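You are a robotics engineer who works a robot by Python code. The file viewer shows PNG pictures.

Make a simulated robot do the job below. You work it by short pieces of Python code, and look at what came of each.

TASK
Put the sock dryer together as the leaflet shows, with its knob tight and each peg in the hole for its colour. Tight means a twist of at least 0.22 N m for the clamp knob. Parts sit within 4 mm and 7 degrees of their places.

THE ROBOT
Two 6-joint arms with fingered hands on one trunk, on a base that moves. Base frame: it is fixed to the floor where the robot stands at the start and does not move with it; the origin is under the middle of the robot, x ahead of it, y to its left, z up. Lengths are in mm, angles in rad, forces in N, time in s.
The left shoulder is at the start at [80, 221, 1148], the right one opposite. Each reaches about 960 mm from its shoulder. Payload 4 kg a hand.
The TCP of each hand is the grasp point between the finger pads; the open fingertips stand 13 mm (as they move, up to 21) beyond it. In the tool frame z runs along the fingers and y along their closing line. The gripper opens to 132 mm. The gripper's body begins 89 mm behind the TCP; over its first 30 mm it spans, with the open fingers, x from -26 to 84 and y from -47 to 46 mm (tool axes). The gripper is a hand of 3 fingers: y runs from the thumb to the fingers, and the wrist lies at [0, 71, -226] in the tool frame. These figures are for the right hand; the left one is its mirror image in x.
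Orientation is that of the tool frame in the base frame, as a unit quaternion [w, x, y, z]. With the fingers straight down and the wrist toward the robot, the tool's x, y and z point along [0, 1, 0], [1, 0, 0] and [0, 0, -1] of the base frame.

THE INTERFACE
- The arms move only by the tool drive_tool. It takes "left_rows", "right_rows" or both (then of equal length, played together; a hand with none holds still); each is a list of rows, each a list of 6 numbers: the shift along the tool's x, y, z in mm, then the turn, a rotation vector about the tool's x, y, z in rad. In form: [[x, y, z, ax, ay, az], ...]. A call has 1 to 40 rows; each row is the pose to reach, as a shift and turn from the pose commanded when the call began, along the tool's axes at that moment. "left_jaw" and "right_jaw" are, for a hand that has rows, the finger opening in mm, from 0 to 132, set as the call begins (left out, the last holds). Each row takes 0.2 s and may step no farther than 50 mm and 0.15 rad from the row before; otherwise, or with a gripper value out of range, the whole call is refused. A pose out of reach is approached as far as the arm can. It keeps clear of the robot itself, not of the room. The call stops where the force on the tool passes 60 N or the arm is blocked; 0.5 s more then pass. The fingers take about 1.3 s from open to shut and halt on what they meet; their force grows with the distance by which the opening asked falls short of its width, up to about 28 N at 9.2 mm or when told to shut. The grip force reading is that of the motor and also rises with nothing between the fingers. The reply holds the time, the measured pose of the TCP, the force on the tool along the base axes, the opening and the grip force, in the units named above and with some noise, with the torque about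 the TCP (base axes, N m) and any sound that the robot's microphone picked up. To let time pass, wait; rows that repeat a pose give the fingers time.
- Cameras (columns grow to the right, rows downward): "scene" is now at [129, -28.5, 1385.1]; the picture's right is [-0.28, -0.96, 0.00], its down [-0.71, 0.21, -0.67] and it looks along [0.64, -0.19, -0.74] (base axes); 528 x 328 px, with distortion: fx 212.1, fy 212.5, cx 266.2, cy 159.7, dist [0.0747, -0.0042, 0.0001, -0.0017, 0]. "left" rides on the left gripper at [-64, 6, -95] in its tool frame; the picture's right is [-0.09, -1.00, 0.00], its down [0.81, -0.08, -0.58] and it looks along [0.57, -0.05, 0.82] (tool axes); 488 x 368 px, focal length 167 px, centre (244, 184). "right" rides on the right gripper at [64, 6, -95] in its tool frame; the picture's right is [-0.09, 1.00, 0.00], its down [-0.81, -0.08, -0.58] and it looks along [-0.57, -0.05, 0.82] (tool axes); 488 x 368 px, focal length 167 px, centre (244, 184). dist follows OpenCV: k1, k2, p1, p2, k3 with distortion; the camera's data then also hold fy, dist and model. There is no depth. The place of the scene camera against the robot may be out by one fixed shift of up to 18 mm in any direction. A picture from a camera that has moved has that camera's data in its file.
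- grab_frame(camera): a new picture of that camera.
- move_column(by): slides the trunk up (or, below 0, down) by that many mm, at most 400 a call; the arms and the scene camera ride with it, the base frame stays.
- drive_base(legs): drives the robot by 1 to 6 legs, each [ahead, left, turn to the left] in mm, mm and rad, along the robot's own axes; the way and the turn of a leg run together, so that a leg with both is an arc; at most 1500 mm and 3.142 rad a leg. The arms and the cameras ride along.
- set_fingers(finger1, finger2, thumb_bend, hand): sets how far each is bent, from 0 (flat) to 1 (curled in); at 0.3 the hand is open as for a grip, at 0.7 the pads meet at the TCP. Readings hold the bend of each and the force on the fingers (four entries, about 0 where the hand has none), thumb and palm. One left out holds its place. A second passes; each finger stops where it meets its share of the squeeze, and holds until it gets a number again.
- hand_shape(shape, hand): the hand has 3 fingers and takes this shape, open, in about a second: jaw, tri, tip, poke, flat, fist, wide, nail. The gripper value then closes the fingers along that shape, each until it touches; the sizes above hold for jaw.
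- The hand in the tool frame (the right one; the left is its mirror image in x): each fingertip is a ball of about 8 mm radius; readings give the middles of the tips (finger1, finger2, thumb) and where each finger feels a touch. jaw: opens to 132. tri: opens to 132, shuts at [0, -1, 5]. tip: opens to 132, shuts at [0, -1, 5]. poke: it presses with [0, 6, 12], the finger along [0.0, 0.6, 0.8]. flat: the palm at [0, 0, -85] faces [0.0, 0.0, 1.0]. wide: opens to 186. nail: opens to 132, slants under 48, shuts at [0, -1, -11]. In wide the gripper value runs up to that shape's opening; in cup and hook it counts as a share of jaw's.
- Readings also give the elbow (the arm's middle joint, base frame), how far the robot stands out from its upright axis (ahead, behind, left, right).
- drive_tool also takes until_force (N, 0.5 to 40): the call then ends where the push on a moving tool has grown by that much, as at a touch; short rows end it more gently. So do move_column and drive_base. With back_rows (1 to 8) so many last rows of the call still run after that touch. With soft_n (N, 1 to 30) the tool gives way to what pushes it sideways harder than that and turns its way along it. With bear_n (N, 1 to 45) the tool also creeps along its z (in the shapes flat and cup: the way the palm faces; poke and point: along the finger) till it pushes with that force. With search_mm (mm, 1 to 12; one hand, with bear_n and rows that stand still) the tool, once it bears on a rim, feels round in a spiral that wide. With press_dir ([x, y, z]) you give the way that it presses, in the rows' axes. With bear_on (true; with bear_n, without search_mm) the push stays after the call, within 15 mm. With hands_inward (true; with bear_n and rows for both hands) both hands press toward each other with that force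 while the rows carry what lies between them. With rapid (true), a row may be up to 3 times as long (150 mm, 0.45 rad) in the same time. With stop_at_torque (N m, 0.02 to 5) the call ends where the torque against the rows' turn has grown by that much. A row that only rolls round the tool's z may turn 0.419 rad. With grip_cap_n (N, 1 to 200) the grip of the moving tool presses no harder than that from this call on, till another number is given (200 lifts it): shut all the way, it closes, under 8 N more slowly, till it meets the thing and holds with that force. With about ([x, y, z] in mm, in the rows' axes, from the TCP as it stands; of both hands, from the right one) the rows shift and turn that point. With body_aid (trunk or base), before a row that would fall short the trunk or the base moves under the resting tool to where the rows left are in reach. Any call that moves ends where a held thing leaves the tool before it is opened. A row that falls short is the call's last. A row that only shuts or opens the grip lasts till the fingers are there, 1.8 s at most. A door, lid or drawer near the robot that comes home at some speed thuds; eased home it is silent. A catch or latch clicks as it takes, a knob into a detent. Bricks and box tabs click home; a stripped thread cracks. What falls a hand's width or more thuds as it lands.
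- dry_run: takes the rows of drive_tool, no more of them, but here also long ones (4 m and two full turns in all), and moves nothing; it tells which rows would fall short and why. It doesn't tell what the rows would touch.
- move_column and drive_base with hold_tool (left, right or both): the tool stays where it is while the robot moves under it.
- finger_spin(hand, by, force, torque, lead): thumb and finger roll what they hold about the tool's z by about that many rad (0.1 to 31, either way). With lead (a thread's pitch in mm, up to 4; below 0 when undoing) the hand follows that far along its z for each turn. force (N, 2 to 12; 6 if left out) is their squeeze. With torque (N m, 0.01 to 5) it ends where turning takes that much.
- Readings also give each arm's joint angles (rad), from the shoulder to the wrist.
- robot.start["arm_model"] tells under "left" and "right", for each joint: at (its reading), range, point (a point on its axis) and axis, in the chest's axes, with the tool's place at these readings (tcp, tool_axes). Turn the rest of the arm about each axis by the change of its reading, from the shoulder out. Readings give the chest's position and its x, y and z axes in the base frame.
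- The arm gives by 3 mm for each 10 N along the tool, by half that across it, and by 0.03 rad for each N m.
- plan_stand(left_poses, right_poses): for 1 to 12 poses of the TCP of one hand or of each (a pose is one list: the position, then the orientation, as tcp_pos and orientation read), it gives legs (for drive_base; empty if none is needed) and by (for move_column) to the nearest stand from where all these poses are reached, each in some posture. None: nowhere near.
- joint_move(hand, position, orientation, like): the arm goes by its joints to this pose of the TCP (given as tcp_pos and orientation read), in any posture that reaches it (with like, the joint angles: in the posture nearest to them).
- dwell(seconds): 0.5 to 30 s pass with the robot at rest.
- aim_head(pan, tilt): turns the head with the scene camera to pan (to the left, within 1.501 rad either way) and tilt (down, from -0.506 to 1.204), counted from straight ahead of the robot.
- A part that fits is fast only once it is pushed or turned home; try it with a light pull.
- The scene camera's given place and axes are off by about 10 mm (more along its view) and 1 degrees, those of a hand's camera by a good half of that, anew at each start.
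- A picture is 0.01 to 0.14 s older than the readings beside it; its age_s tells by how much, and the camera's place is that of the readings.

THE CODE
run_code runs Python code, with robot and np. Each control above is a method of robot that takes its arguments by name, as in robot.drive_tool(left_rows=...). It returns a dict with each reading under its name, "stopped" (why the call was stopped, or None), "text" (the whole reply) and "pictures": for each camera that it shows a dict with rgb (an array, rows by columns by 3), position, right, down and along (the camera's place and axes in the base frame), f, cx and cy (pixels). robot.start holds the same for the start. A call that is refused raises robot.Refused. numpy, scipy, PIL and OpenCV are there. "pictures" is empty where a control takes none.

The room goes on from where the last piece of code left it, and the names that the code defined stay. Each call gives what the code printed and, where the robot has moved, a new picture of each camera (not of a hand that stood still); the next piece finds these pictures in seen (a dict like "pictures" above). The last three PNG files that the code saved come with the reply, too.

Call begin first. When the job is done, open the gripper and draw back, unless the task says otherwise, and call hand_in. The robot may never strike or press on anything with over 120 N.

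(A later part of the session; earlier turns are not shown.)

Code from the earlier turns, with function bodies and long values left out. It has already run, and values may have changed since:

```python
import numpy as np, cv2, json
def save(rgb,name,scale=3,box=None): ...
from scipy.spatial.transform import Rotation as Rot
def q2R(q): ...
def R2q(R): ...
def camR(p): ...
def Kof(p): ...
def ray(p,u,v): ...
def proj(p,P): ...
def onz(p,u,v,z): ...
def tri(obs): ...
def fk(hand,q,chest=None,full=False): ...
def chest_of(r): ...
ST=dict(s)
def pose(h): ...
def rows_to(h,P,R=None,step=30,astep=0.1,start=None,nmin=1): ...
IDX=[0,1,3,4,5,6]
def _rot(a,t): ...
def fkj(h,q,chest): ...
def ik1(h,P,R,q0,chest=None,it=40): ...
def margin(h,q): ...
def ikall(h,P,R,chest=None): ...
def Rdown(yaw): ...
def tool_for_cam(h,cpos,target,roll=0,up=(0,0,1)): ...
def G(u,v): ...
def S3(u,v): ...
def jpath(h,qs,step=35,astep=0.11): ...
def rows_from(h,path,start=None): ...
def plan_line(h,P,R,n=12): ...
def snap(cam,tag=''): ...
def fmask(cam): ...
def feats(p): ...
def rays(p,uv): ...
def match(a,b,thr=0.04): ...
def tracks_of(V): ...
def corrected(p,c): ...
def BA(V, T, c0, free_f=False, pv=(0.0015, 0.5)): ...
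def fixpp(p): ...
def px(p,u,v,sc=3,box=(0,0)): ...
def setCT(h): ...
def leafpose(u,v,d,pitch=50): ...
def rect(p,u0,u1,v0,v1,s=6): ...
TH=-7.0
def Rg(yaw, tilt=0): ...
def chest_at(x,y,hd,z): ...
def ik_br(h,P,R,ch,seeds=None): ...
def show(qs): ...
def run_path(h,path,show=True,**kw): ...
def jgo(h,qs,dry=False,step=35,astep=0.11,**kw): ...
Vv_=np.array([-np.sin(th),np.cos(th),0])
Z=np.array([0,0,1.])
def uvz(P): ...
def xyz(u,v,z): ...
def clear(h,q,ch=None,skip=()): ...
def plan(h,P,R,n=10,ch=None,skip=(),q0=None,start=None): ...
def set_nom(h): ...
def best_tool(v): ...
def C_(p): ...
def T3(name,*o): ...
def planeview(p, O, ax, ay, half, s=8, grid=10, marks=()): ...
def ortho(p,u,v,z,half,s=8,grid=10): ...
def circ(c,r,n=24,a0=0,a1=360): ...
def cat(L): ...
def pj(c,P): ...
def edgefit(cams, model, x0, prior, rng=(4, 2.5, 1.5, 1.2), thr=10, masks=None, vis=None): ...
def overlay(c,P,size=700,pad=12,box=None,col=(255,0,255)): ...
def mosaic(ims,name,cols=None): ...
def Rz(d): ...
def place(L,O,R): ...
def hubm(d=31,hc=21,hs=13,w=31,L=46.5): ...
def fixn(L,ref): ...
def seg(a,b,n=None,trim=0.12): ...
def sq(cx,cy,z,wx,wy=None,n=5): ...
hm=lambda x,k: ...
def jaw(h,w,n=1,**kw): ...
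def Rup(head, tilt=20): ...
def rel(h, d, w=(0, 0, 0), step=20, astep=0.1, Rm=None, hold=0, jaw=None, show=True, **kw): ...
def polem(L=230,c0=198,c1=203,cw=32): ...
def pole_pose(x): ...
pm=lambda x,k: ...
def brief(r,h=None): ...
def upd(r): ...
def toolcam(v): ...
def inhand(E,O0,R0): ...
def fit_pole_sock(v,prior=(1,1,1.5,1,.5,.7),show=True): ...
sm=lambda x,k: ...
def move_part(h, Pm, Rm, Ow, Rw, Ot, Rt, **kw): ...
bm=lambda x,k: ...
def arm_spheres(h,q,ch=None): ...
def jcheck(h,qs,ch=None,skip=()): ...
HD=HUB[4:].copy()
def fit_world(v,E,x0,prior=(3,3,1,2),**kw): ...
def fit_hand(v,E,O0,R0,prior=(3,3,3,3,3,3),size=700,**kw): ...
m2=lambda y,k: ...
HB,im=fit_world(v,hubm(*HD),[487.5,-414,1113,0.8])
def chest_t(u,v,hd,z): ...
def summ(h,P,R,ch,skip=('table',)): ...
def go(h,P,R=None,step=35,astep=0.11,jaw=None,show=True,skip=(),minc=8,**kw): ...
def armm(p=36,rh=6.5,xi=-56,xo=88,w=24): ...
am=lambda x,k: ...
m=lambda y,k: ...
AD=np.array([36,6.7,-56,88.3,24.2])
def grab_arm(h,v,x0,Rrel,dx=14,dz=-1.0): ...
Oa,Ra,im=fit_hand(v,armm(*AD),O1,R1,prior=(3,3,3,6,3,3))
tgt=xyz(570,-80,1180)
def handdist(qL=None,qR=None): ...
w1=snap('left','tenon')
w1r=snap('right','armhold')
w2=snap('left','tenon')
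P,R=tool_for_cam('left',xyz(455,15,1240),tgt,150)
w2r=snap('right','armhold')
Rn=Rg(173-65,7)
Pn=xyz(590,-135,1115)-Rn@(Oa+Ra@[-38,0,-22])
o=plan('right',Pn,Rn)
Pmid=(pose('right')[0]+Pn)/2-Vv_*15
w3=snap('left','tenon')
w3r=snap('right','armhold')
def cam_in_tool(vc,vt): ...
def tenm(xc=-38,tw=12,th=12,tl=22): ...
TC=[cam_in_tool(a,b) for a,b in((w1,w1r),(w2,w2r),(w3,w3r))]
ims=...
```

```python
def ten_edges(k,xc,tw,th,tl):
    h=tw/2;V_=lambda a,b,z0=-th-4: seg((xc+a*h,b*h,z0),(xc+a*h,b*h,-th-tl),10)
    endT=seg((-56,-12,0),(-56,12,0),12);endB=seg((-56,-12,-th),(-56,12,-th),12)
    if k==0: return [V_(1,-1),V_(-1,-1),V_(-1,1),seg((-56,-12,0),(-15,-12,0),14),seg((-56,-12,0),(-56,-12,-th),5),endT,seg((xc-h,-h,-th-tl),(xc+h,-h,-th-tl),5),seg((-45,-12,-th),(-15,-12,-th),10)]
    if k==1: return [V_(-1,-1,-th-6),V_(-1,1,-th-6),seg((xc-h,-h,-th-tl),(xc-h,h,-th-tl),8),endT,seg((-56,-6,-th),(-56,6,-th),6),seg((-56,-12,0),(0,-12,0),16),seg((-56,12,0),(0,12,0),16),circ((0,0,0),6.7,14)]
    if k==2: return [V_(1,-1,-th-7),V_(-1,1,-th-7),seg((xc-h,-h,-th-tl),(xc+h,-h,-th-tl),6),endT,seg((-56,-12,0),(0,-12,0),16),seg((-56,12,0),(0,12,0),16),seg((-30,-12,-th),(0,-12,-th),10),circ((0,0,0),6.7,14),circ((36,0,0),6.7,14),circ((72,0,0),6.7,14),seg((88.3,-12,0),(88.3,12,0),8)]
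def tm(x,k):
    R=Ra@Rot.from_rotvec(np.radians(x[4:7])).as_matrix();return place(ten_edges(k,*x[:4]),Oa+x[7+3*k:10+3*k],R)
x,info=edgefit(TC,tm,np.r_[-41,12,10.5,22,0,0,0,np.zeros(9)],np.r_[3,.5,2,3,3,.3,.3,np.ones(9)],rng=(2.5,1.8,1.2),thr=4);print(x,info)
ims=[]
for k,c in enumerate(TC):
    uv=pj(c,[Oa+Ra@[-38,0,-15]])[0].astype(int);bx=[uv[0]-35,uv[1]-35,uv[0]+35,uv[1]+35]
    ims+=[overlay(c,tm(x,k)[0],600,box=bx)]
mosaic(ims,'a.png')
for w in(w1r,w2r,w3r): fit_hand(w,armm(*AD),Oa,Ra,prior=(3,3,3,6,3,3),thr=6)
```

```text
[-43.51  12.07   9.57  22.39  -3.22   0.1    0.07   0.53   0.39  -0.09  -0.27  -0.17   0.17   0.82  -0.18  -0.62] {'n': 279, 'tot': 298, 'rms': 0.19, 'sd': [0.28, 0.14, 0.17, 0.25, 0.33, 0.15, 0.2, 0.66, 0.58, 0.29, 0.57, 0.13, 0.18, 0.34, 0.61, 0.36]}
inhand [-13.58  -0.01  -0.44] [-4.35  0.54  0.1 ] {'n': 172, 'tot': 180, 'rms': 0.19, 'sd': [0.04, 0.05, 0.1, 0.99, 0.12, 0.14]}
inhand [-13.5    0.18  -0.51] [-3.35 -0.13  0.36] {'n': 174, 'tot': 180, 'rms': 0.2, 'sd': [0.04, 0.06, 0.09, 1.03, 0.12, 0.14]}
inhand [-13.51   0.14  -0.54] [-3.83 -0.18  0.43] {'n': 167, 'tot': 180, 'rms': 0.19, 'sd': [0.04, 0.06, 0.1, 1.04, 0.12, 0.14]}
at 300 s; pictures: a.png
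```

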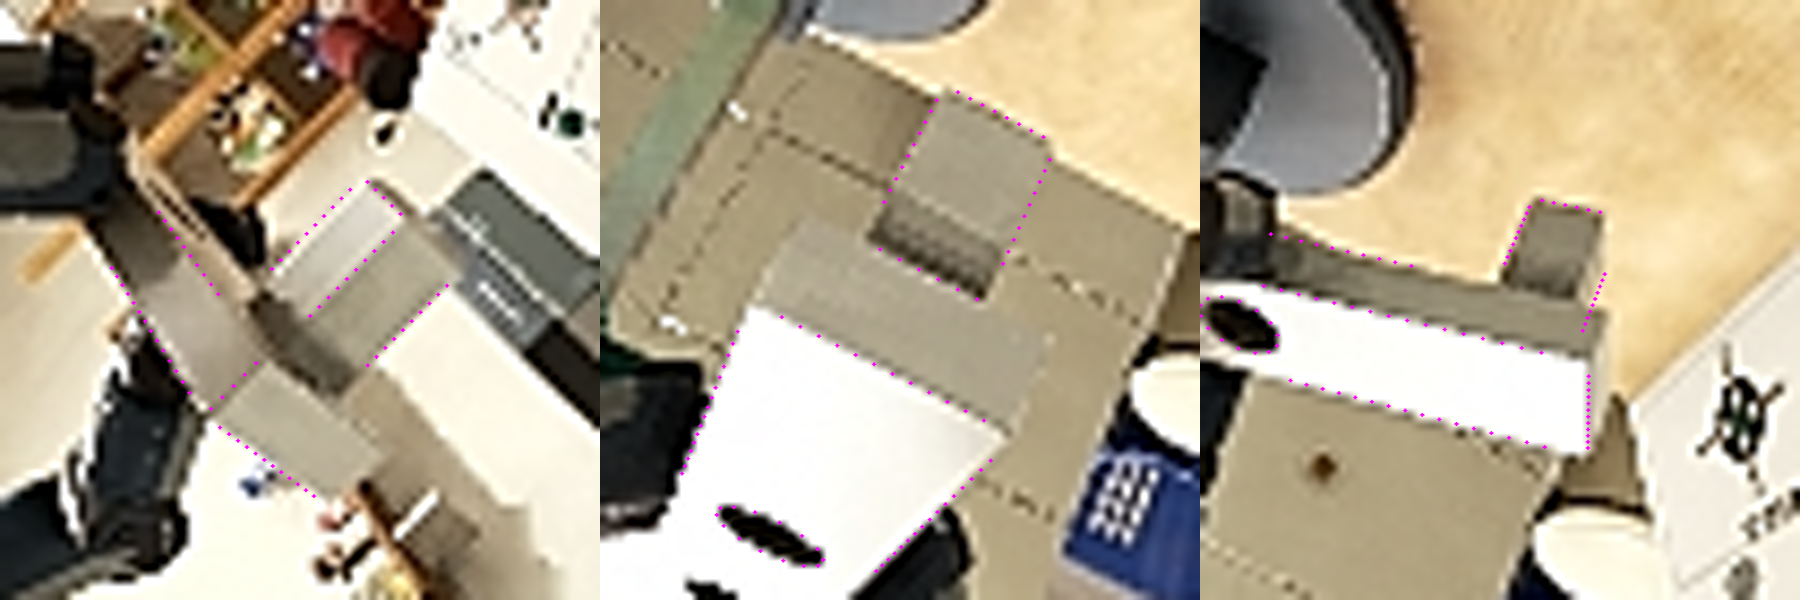

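```python
XC=-43.4;TIPZ=-32.0
Oa,Ra,im=fit_hand(w3r,armm(*AD),Oa,Ra,prior=(3,3,3,6,3,3),thr=6)
def arm_target(HBp,al,h_above,xc=None):
    Rt=Rz(TH+HBp[3]+al);return xyz(*HBp[:3])+Rt@[31-(xc or XC),0,-TIPZ+h_above],Rt
def tool_for(Ot,Rt,Oh_,Rh_):
    R=Rt@Rh_.T;return Ot-R@Oh_,R
P,R=tool_for(*arm_target(HB,180,45),Oa,Ra)
go('right',xyz(500,-220,1200),Rg(100,7),show=False)
print(plan('right',P,R));go('right',P,R,astep=0.08)
v=snap('right','armhold')
tg=xyz(456,-413,1118)
for cp in((456,-262,1150),):
  for roll in range(-180,180,30):
    Pl,Rl=tool_for_cam('left',xyz(*cp),tg,roll);qs=ik_br('left',Pl,Rl,chest_of(ST))
    for q in qs:print(cp,roll,uvz(Pl).round(0),q[IDX].round(2),{k:v for k,v in clear('left',q).items() if v[0]<60},handdist(q))
save(v['rgb'],'a.png',3)
```

```text
inhand [-13.51   0.14  -0.54] [-3.83 -0.18  0.43] {'n': 167, 'tot': 180, 'rms': 0.19, 'sd': [0.04, 0.06, 0.1, 1.04, 0.12, 0.14]}
(True, 0.03, [0.59, -0.05, 0.0, 2.39, -0.58, -1.82, -2.31], {'pole': (55, 'tip'), 'stud': (52, 'tip')})
r t 302.9 uvz [397.7, -415.2, 1187.2] F [-0.3, -0.4, -0.8] T [0.01, -0.02, 0.02] open 21.8 gf 27.5 ff [12.4, 13.7, 0.1, 0.0, 25.9, 0.0] J [0.59, -0.05, 2.39, -0.58, -1.82, -2.32]
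(456, -262, 1150) -180 [ 459. -364. 1127.] [-1.04  0.47  1.29 -0.23 -0.77 -1.96] {'pole': (-4, 'tip'), 'stud': (33, 'tip')} (30, 'knuckle', 'tip')
(456, -262, 1150) -150 [ 459. -364. 1128.] [-1.11  0.35  1.34 -0.79 -0.39 -1.79] {'pole': (23, 'tip'), 'stud': (23, 'tip')} (22, 'palm', 'knuckle')
(456, -262, 1150) -120 [ 459. -364. 1130.] [-1.13  0.3   1.21 -2.57 -0.32 -0.38] {'pole': (10, 'tip'), 'stud': (30, 'tip')} (29, 'knuckle', 'knuckle')
(456, -262, 1150) -120 [ 459. -364. 1130.] [-1.13  0.3   1.21  0.57  0.32  2.76] {'pole': (10, 'tip'), 'stud': (30, 'tip')} (29, 'knuckle', 'knuckle')
(456, -262, 1150) 120 [ 456. -364. 1125.] [-0.86  0.85  0.62  0.43 -1.16 -1.81] {'pole': (3, 'tip'), 'stud': (30, 'tip')} (-14, 'tip', 'tip')
(456, -262, 1150) 150 [ 457. -364. 1126.] [-0.95  0.63  1.07  0.1  -1.04 -1.88] {'pole': (-17, 'tip'), 'stud': (33, 'tip')} (0, 'tip', 'tip')
at 303 s; pictures: scene, right, a.png
```

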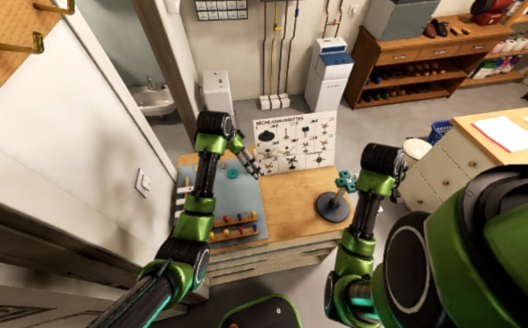

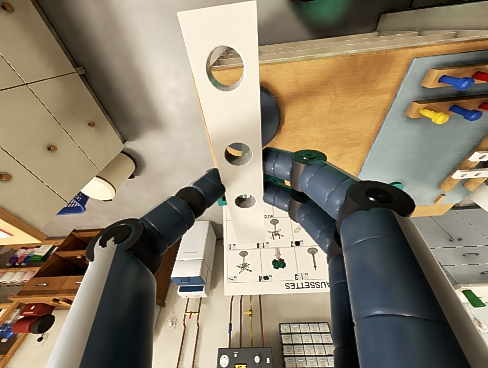

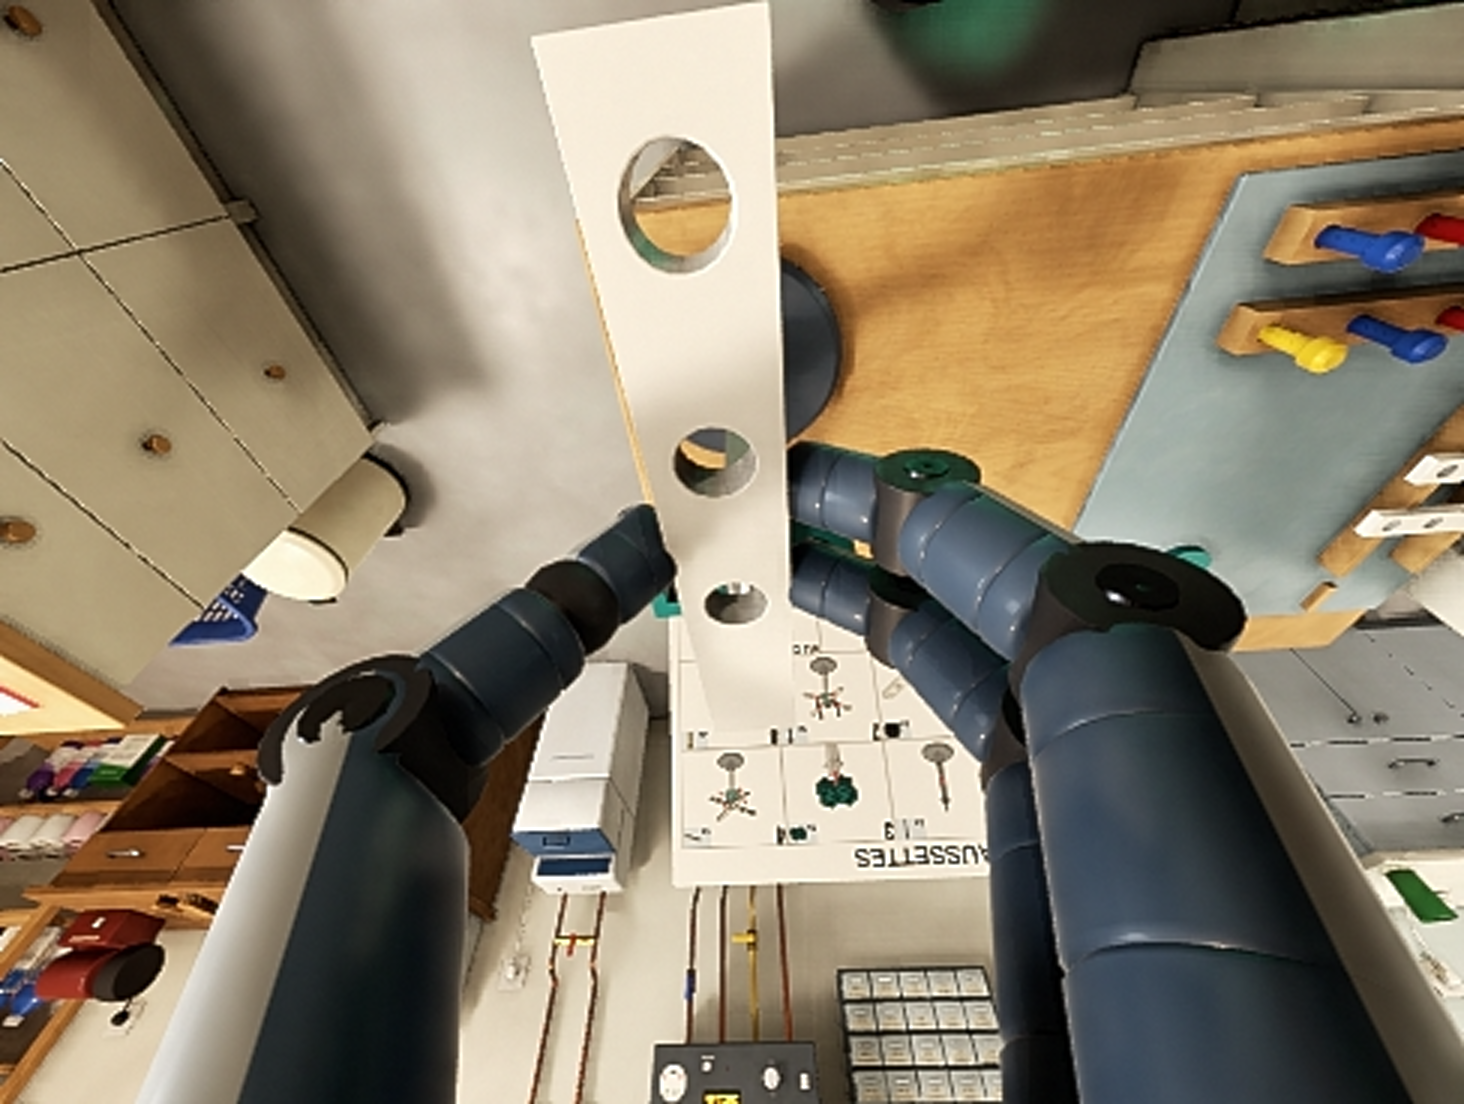

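```python
Oa,Ra,im=fit_hand(v,armm(*AD),Oa,Ra,prior=(3,3,3,3,3,3),thr=6)
Pm,Rm=best_tool(v)
r=move_part('right',Pm,Rm,Pm+Rm@Oa,Rm@Ra,*arm_target(HB,180,7),step=8,until_force=3)
Pl,Rl=tool_for_cam('left',xyz(470,-238,1165),tg,-165);o=plan('left',Pl,Rl);print(uvz(Pl),o,handdist(o[2]))
Pmid=xyz(510,-200,1170);o=plan('left',Pmid,Rl);print(o,handdist(o[2]))
go('left',Pmid,Rl,show=False);go('left',Pl,Rl)
v=snap('right','armhold');w=snap('left','obs')
save(v['rgb'],'a.png',6,(170,150,330,290));save(w['rgb'],'b.png',8,(190,130,300,240))
```

```text
inhand [-13.67   0.16  -0.49] [ 0.13  0.1  -0.01] {'n': 171, 'tot': 180, 'rms': 0.2, 'sd': [0.03, 0.06, 0.09, 0.96, 0.12, 0.13]}
r t 305.3 uvz [398.4, -413.4, 1149.7] F [-0.2, 0.6, -0.4] T [0.03, 0.01, 0.0] open 21.8 gf 28.4 ff [12.3, 13.7, 0.1, 0.0, 25.9, 0.0] J [0.6, -0.12, 2.33, -0.56, -1.71, -2.24]
[ 464.81 -338.55 1137.25] (True, 0.47, [-1.02, 0.38, 0.0, 1.42, -0.21, -0.64, -2.24], {'pole': (25, 'tip'), 'stud': (46, 'tip')}) (39, 'knuckle', 'knuckle')
(True, 0.37, [-0.75, 0.23, 0.0, 1.73, 0.18, -0.8, -2.64], {}) (148, 'tip', 'knuckle')
l t 309.8 uvz [463.2, -336.3, 1136.9] F [-0.6, 0.6, 0.5] T [-0.02, -0.02, 0.0] open 131.8 gf 0.1 ff [0.0, 0.0, 0.1, 0.0, 0.0, 0.0] J [-1.02, 0.38, 1.43, -0.2, -0.64, -2.25]
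at 311 s; pictures: scene, right, left, a.png, b.png
```

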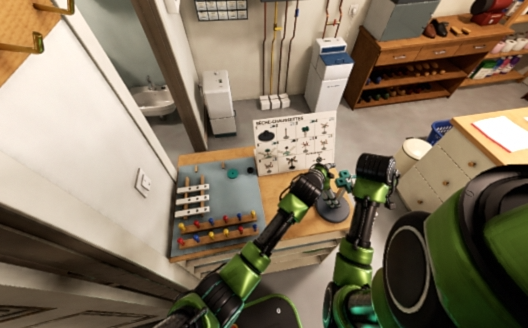

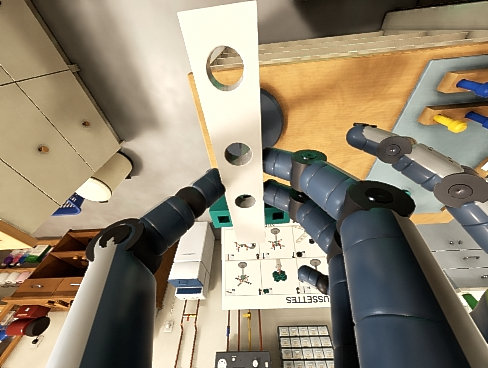

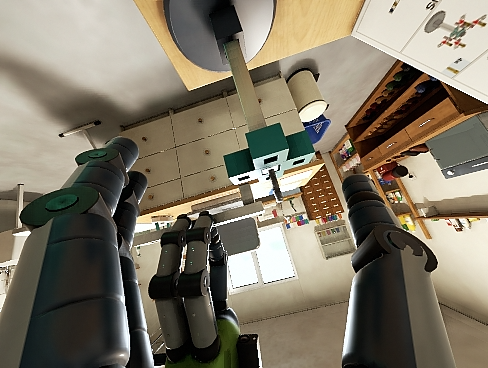

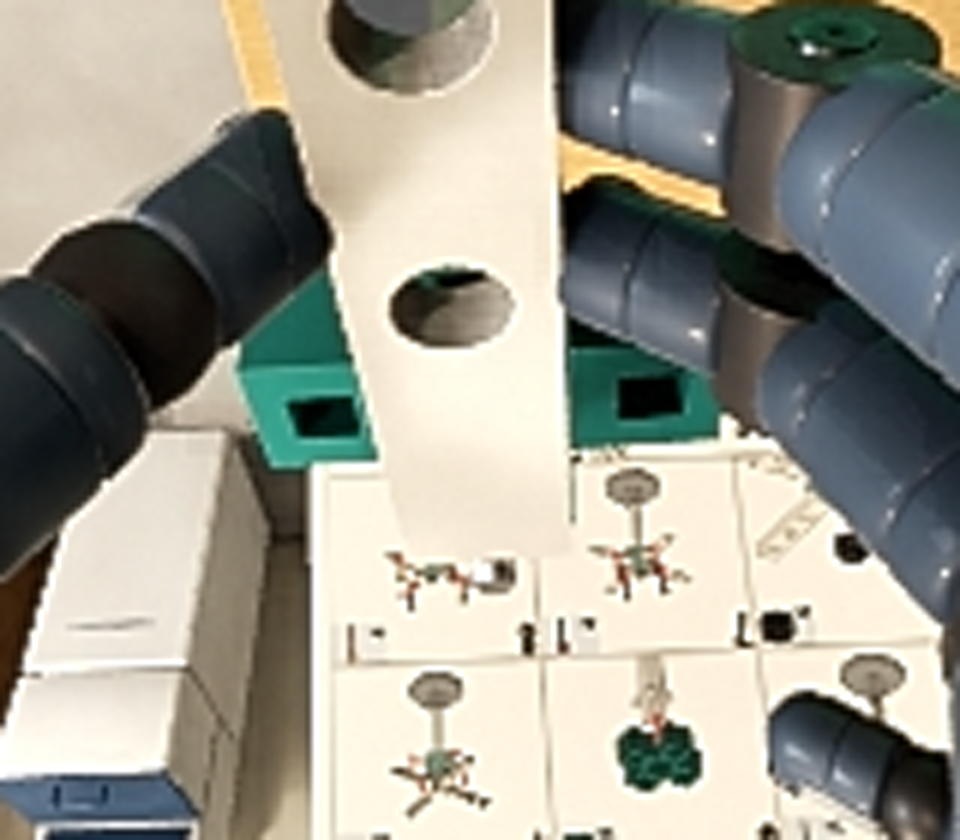

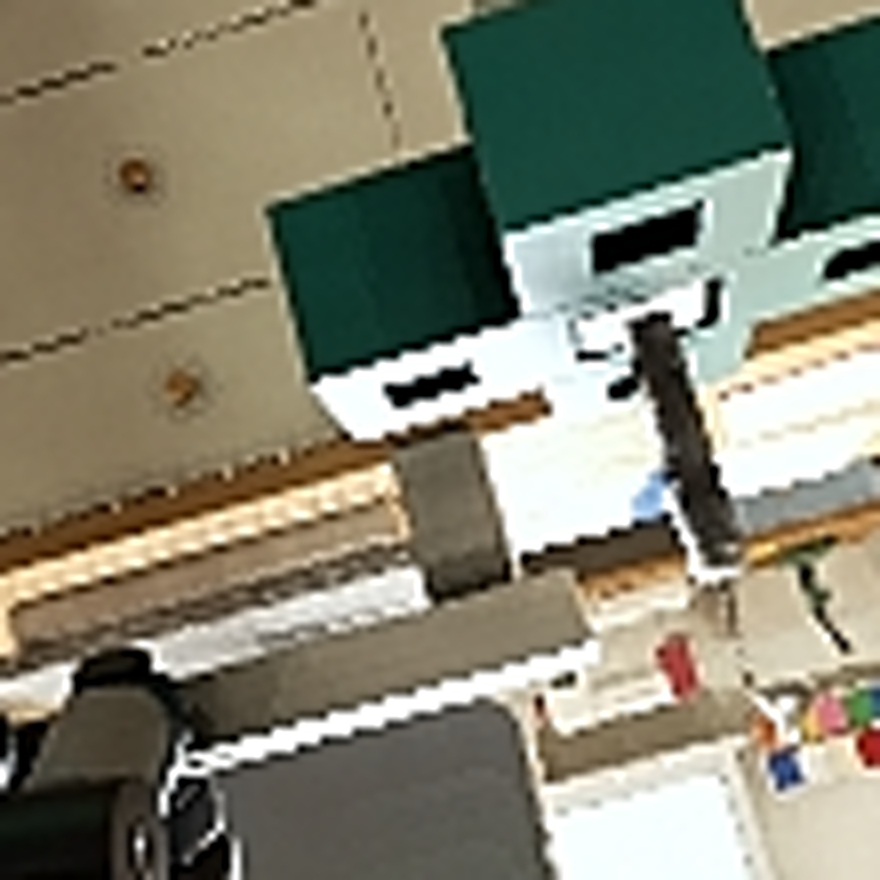

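```python
FM22=[np.array([(165,203),(200,170),(218,165),(228,185),(224,199),(207,215),(197,222),(167,252),(157,368),(48,368),(83,245),(133,213)]),np.array([(260,144),(300,147),(330,151),(350,176),(395,178),(417,200),(488,340),(488,368),(330,368),(324,257),(290,224),(285,215),(260,205)])]
def fmask22(cam):
    m=np.full((368,488),255,np.uint8)
    for pl in FM22:
        if cam=='left': pl=np.c_[487-pl[:,0],pl[:,1]]
        cv2.fillPoly(m,[pl.astype(np.int32)],0)
    return m
def boxmask(m,c,O,R,lo,hi,pad=2):
    Pc=np.array([[x,y,z] for x in(lo[0],hi[0]) for y in(lo[1],hi[1]) for z in(lo[2],hi[2])])@R.T+O
    hull=cv2.convexHull(pj(c,Pc).round().astype(np.int32));t=np.zeros_like(m);cv2.fillPoly(t,[hull],255)
    t=cv2.dilate(t,np.ones((2*pad+1,)*2,np.uint8));m[t>0]=0;return m
def armmask(m,c,O,R):
    boxmask(m,c,O,R,(-56,-12,-10),(88,12,0));return boxmask(m,c,O,R,(XC-6,-6,-32),(XC+6,6,-10))
PLACED=[]
def own_view(v,Oa,Ra,al,zprior=0.4,hp=None):
    Oa,Ra,im=fit_hand(v,armm(*AD),Oa,Ra,prior=(2,2,2,2,2,2),thr=6,rng=(3,2,1.2))
    Pm,Rm=best_tool(v);c=C_(v);Ow,Rw=Pm+Rm@Oa,Rm@Ra
    mk=armmask(fmask22(v['cam']),c,Ow,Rw)
    hp=HB if hp is None else hp
    for a in PLACED: armmask(mk,c,*arm_target(hp,a,-22))
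    boxmask(mk,c,xyz(*hp[:3]),np.eye(3),(-4,-4,0),(4,4,35))
    m=lambda x,k: place(hubm(*HD),xyz(*x[:3]),Rz(TH+x[3]))
    x,info=edgefit([c],m,hp,[3,3,zprior,1],rng=(3,2,1.2),masks=[mk]);print('hub',x,info)
    tip=Ow+Rw@[XC,0,TIPZ];Rt=Rz(TH+x[3]+al);e=Rt.T@(tip-xyz(*x[:3]))-[31,0,0]
    print('tip-hole (out,side,up)',e,'rot',np.degrees(Rot.from_matrix(Rt.T@Rw).as_rotvec()))
    P=m(x,0)[0];uv=pj(c,P).round().astype(int);P=P[mk[uv[:,1].clip(0,367),uv[:,0].clip(0,487)]>0]
    return dict(Oa=Oa,Ra=Ra,Pm=Pm,Rm=Rm,Ow=Ow,Rw=Rw,hub=x,e=e,Rt=Rt,im=overlay(c,np.vstack([P,place([seg((-56,-12,0),(-56,12,0))],Ow,Rw)[0]]),800,15))
def side_view(w,o,al):
    c=C_(w);hp=o['hub'];cp=c['position']
    def hubE(x):
        Rt=Rz(TH+x[3]);cl=Rt.T@(cp-xyz(*x[:3]));E=hubm(*HD)[4:];L,hw=HD[4],HD[3]/2
        for a in range(4):
            for px_,py_ in((L,hw),(L,-hw)):
                p=Rz(90*a)@[px_,py_,0]
                if (Rz(90*a)@[1,0,0])@(cl-p)>0 or (Rz(90*a)@[0,np.sign(py_),0])@(cl-p)>0:
                    if (p[:2]@cl[:2])>-15*np.linalg.norm(cl[:2]): E.append(seg(p,p-[0,0,26],10))
        return E
    E=hubE(hp);mk=armmask(np.full((368,488),255,np.uint8),c,o['Ow'],o['Rw'])
    m=lambda x,k: place(E,xyz(*x[:3]),Rz(TH+x[3]))
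    x,info=edgefit([c],m,hp,[2,2,2,.5],rng=(3,2,1.2),masks=[mk]);print('side hub',x,info)
    cl=o['Rw'].T@(cp-o['Ow'])-[XC,0,0];cs=[np.array([a*6,b*6]) for a in(-1,1) for b in(-1,1)]
    ang=[np.cross(np.r_[cl[:2],0],np.r_[q-cl[:2],0])[2]/np.linalg.norm(q-cl[:2]) for q in cs];sil=[cs[int(np.argmin(ang))],cs[int(np.argmax(ang))]]
    Et=[seg((XC+q[0],q[1],-16),(XC+q[0],q[1],-32),14) for q in sil]
    side=np.cross(Z,o['Ow']+o['Rw']@[XC,0,0]-cp);side/=np.linalg.norm(side)
    m2=lambda y,k: place(Et,o['Ow']+xyz(*(x[:3]-hp[:3]))+side*y[0],o['Rw'])
    y,info=edgefit([c],m2,[0],[3],rng=(2.5,1.8,1.2),thr=5);print('side: dir',o['Rt'].T@side,'own e',o['e']@(o['Rt'].T@side),'extra',y,info)
    return y[0],side,overlay(c,np.vstack([m(x,0)[0],m2(y,0)[0]]),800,8)
o=own_view(v,Oa,Ra,180);ex_,side,im=side_view(w,o,180);mosaic([o['im'],im],'a.png')
```

```text
inhand [-13.68   0.11  -0.54] [ 0.54 -0.06 -0.01] {'n': 175, 'tot': 180, 'rms': 0.19, 'sd': [0.03, 0.05, 0.09, 0.91, 0.12, 0.12]}
hub [ 486.8  -413.8  1112.96    0.57] {'n': 56, 'tot': 196, 'rms': 0.18, 'sd': [0.49, 0.17, 0.32, 0.36]}
tip-hole (out,side,up) [0.15 0.49 8.64] rot [0.62 0.09 0.6 ]
side hub [ 486.34 -413.18 1111.05    0.61] {'n': 211, 'tot': 216, 'rms': 0.16, 'sd': [0.08, 0.33, 0.12, 0.13]}
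side: dir [-1.    0.09  0.  ] own e -0.10837950022512853 extra [-1.5] {'n': 28, 'tot': 28, 'rms': 0.24, 'sd': [0.16]}
at 311 s; pictures: a.png
```

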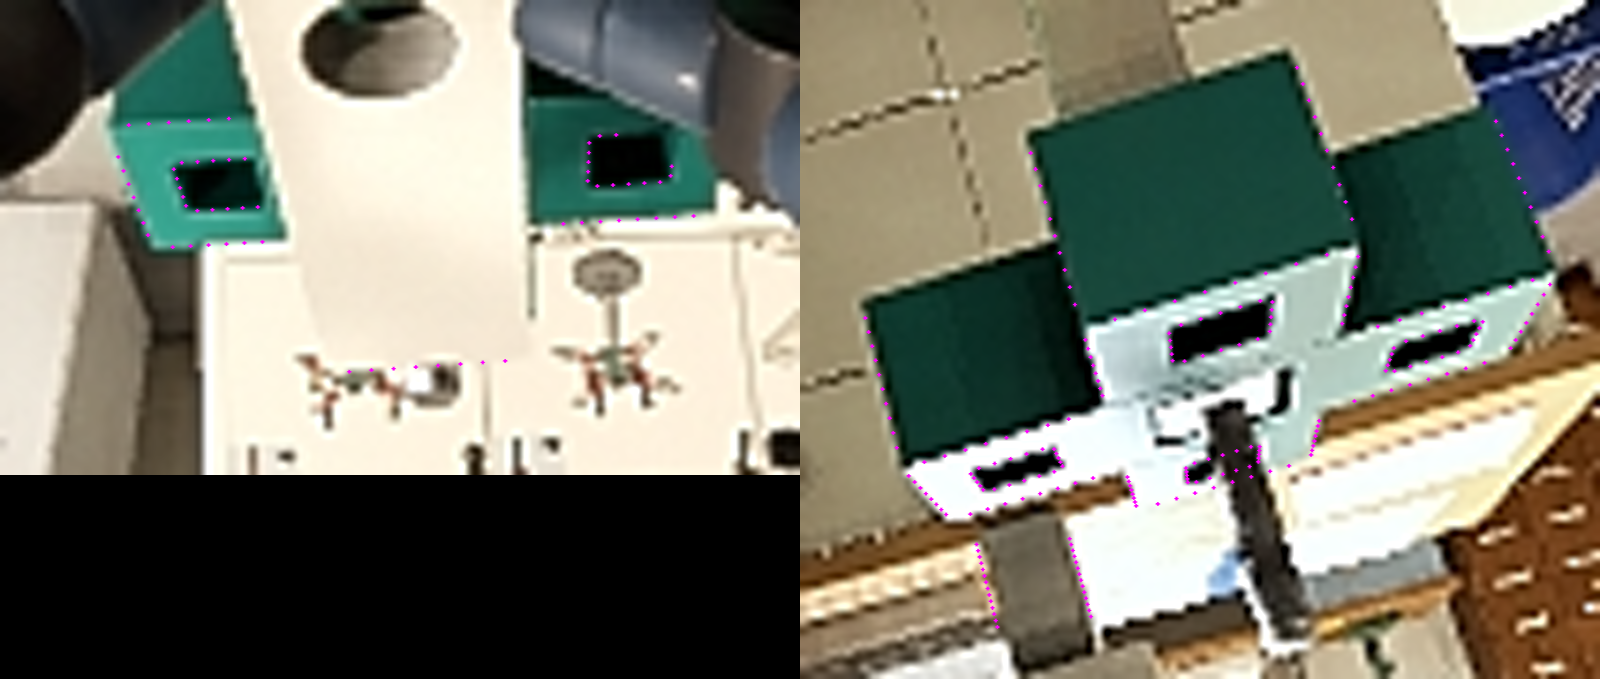

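```python
def correct(h,o,extra,dz,rot=True,**kw):
    Rt=o['Rt'];tip=o['Ow']+o['Rw']@[XC,0,TIPZ];dR=Rt@o['Rw'].T if rot else np.eye(3)
    tipn=tip-Rt@[o['e'][0],o['e'][1],0]-extra+Z*dz
    Pn=tipn+dR@(o['Pm']-tip);return rel(h,Pn-o['Pm'],Rot.from_matrix(dR).as_rotvec(),Rm=o['Rm'],step=3,**kw)
r=correct('right',o,side*ex_,-6.3,until_force=2)
v=snap('right','armhold');w=snap('left','obs')
o=own_view(v,o['Oa'],o['Ra'],180);ex_,side,im=side_view(w,o,180);mosaic([o['im'],im],'a.png')
```

```text
r t 311.8 uvz [399.5, -415.0, 1143.6] F [0.6, -0.4, -0.5] T [0.01, 0.01, -0.06] open 21.8 gf 28.0 ff [12.3, 13.7, 0.0, 0.1, 25.9, 0.0] J [0.59, -0.12, 2.31, -0.56, -1.7, -2.22]
inhand [-13.67   0.11  -0.57] [ 0.12 -0.   -0.01] {'n': 171, 'tot': 180, 'rms': 0.18, 'sd': [0.03, 0.05, 0.1, 0.95, 0.13, 0.13]}
hub [ 485.2  -413.75 1112.57    0.71] {'n': 67, 'tot': 196, 'rms': 0.17, 'sd': [0.54, 0.19, 0.35, 0.31]}
tip-hole (out,side,up) [-2.91  0.27  1.52] rot [ 0.21  0.09 -0.07]
side hub [ 486.3  -412.98 1111.15    0.62] {'n': 183, 'tot': 216, 'rms': 0.16, 'sd': [0.09, 0.36, 0.13, 0.13]}
side: dir [-1.    0.08  0.  ] own e 2.921666700373346 extra [-2.49] {'n': 28, 'tot': 28, 'rms': 0.25, 'sd': [0.16]}
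at 313 s; pictures: scene, right, a.png
```

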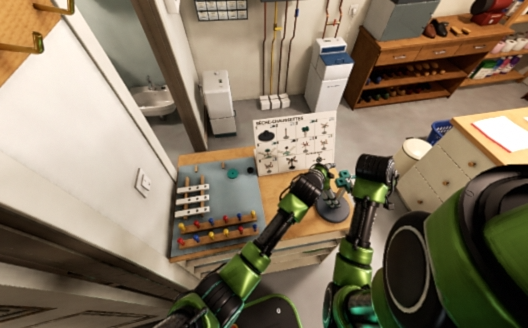

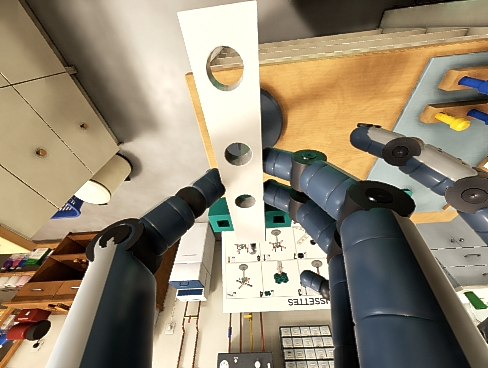

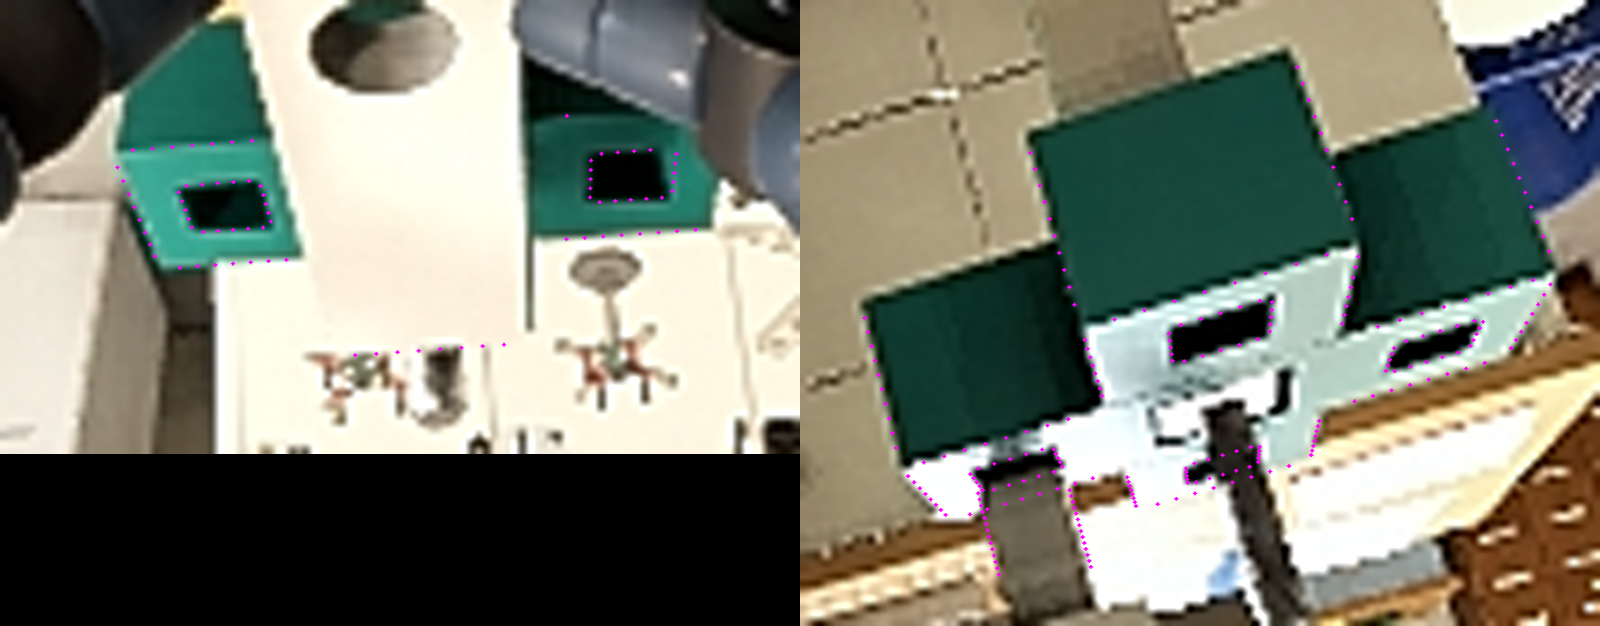

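```python
r=correct('right',o,side*ex_,0,rot=False)
r=rel('right',Z*-9,step=1.5,until_force=2.5)
v=snap('right','armhold');w=snap('left','obs');print(ST['right_mean force'])
o=own_view(v,o['Oa'],o['Ra'],180);mosaic([o['im'],overlay(C_(w),np.zeros((0,3)),800,box=[215,150,285,220])],'a.png')
```

```text
r t 313.2 uvz [399.5, -415.0, 1143.6] F [0.3, -0.1, -0.4] T [0.0, 0.02, 0.01] open 21.8 gf 27.7 ff [12.2, 13.6, 0.1, 0.0, 25.9, 0.0] J [0.59, -0.12, 2.31, -0.56, -1.7, -2.22]
r t 314.9 uvz [399.5, -413.4, 1135.5] F [-0.6, -0.3, -0.1] T [-0.03, -0.02, 0.01] open 21.8 gf 28.3 ff [12.3, 13.5, 0.0, 0.0, 26.0, 0.0] J [0.59, -0.13, 2.29, -0.56, -1.68, -2.21]
[0.26, -0.54, -0.66]
inhand [-13.69   0.11  -0.58] [-0.23 -0.07  0.1 ] {'n': 172, 'tot': 180, 'rms': 0.19, 'sd': [0.03, 0.05, 0.09, 0.95, 0.12, 0.13]}
hub [ 486.01 -413.26 1112.66    0.5 ] {'n': 87, 'tot': 196, 'rms': 0.17, 'sd': [0.43, 0.12, 0.25, 0.26]}
tip-hole (out,side,up) [-1.85 -0.58 -6.95] rot [-0.04  0.2   0.04]
at 316 s; pictures: scene, right, a.png
```

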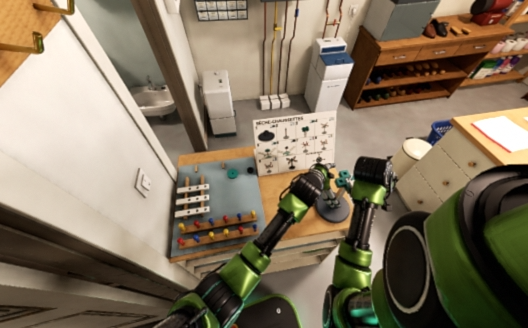

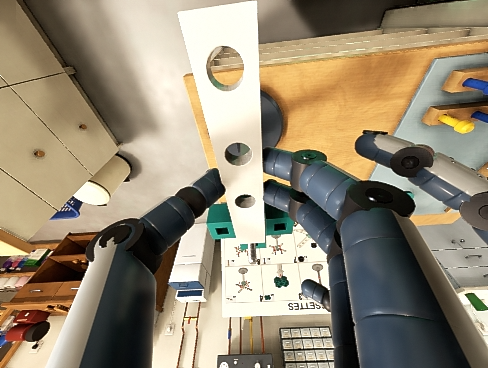

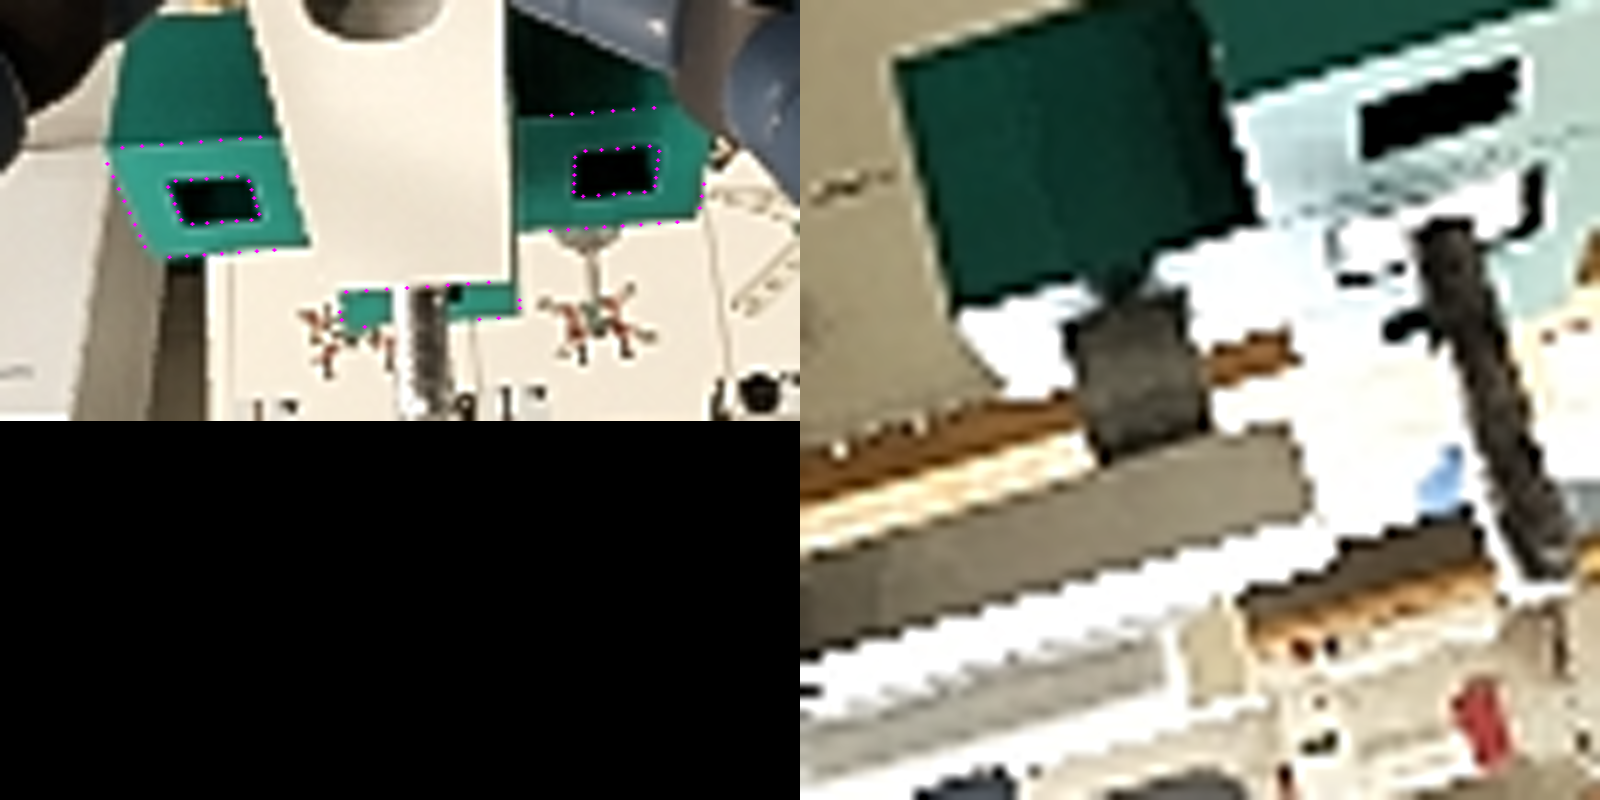

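```python
r=rel('right',Z*-18,step=1.5,until_force=3)
v=snap('right','armhold');w=snap('left','obs');print(ST['right_mean force'])
o=own_view(v,o['Oa'],o['Ra'],180);mosaic([o['im'],overlay(C_(w),np.zeros((0,3)),800,box=[205,140,295,220])],'a.png')
```

```text
r t 318.7 uvz [400.1, -414.1, 1116.6] F [-0.3, 0.4, 0.1] T [0.01, -0.01, 0.07] open 21.8 gf 28.3 ff [12.1, 13.8, 0.1, 0.1, 25.9, 0.1] J [0.59, -0.16, 2.26, -0.55, -1.62, -2.17]
[-0.15, 0.06, 0.24]
inhand [-13.53   0.14  -0.99] [-0.09 -1.48  0.07] {'n': 175, 'tot': 180, 'rms': 0.19, 'sd': [0.04, 0.05, 0.09, 0.91, 0.12, 0.11]}
hub [ 486.31 -413.44 1112.63    0.13] {'n': 117, 'tot': 196, 'rms': 0.22, 'sd': [0.45, 0.1, 0.21, 0.24]}
tip-hole (out,side,up) [ -2.45  -0.35 -23.36] rot [-0.11  1.72  0.38]
at 320 s; pictures: scene, right, a.png
```

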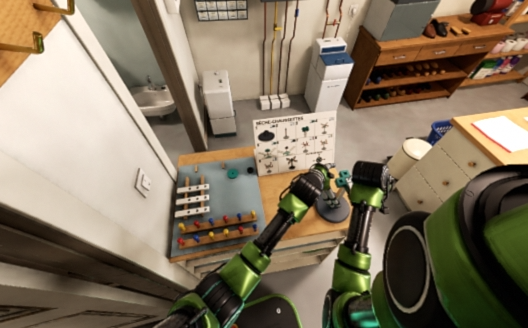

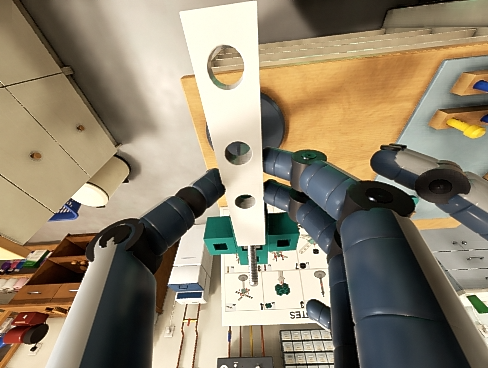

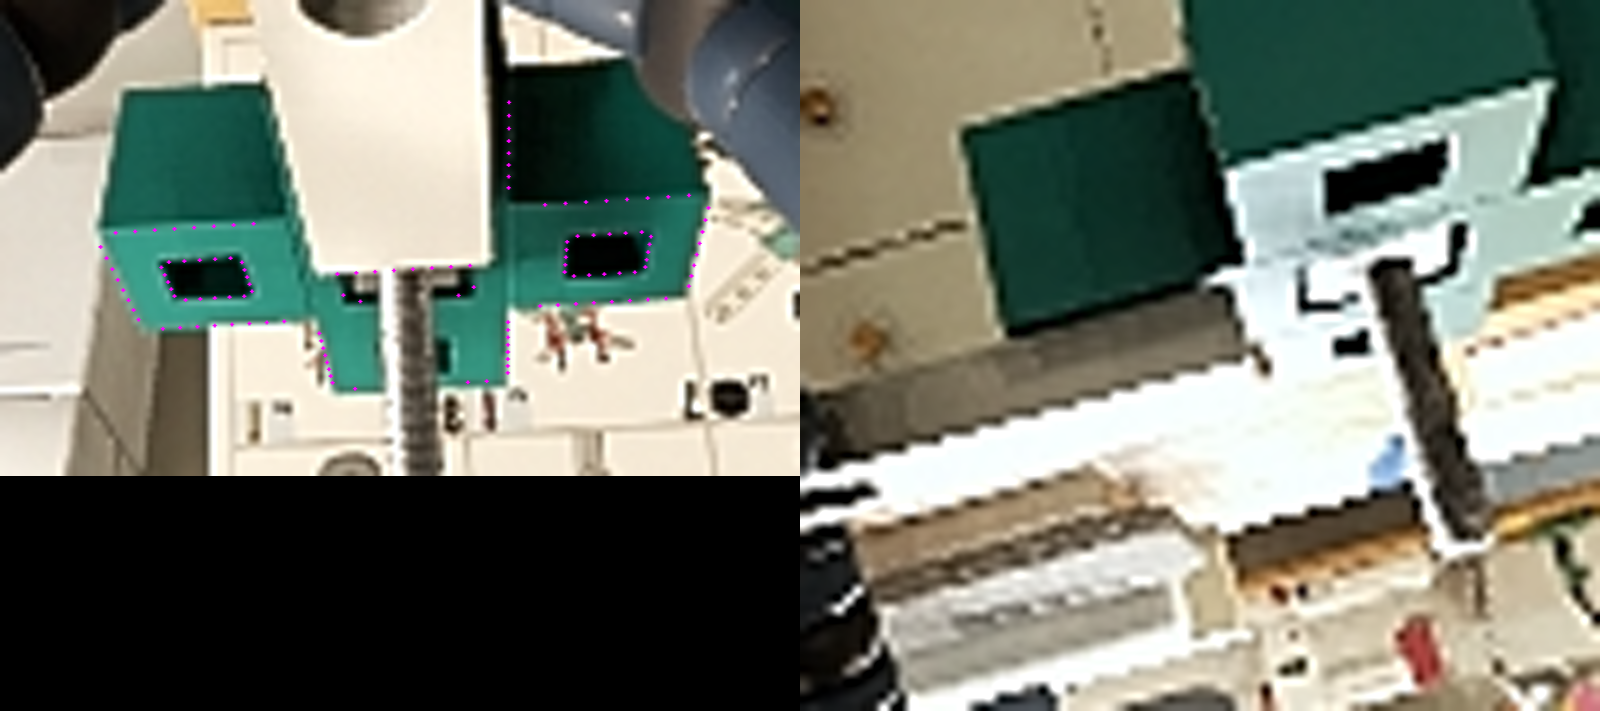

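```python
r=rel('right',Z*1.3);r=jaw('right',42,2);r=rel('right',Z*60,step=10)
v=snap('right','armin');w=snap('left','obs');PLACED.append(180)
def check_arm(views,al,hp=None):
    hp=HB if hp is None else hp;O,R=arm_target(hp,al,-22);cams=[C_(x) for x in views]
    m=lambda x,k: place(armm(*AD),O+R@x[:3],R@Rot.from_rotvec(np.radians(x[3:6])).as_matrix())
    x,info=edgefit(cams,m,np.zeros(6),[3,3,3,2,3,3],thr=6);print('arm',al,'offset',x,info);return [overlay(c,m(x,0)[0],700,25) for c in cams]
mosaic(check_arm([v],180)+[overlay(C_(w),np.zeros((0,3)),800,box=[130,120,320,240])],'a.png')
```

```text
r t 320.3 uvz [398.8, -414.0, 1117.7] F [-0.4, -0.3, -0.2] T [0.03, 0.04, -0.01] open 21.8 gf 28.6 ff [12.1, 13.7, 0.0, 0.1, 25.8, 0.1] J [0.59, -0.15, 2.26, -0.55, -1.63, -2.17]
r t 323.5 uvz [398.8, -414.2, 1178.6] F [0.5, -0.1, 0.3] T [0.01, 0.01, 0.01] open 43.4 gf 0.2 ff [0.0, 0.0, 0.0, 0.0, 0.0, 0.0] J [0.6, -0.06, 2.37, -0.57, -1.8, -2.29]
arm 180 offset [ 1.12 -1.16 -5.17 -0.04  4.71 -0.81] {'n': 178, 'tot': 180, 'rms': 0.17, 'sd': [0.07, 0.07, 0.2, 1.46, 0.25, 0.09]}
at 325 s; pictures: scene, right, a.png
```

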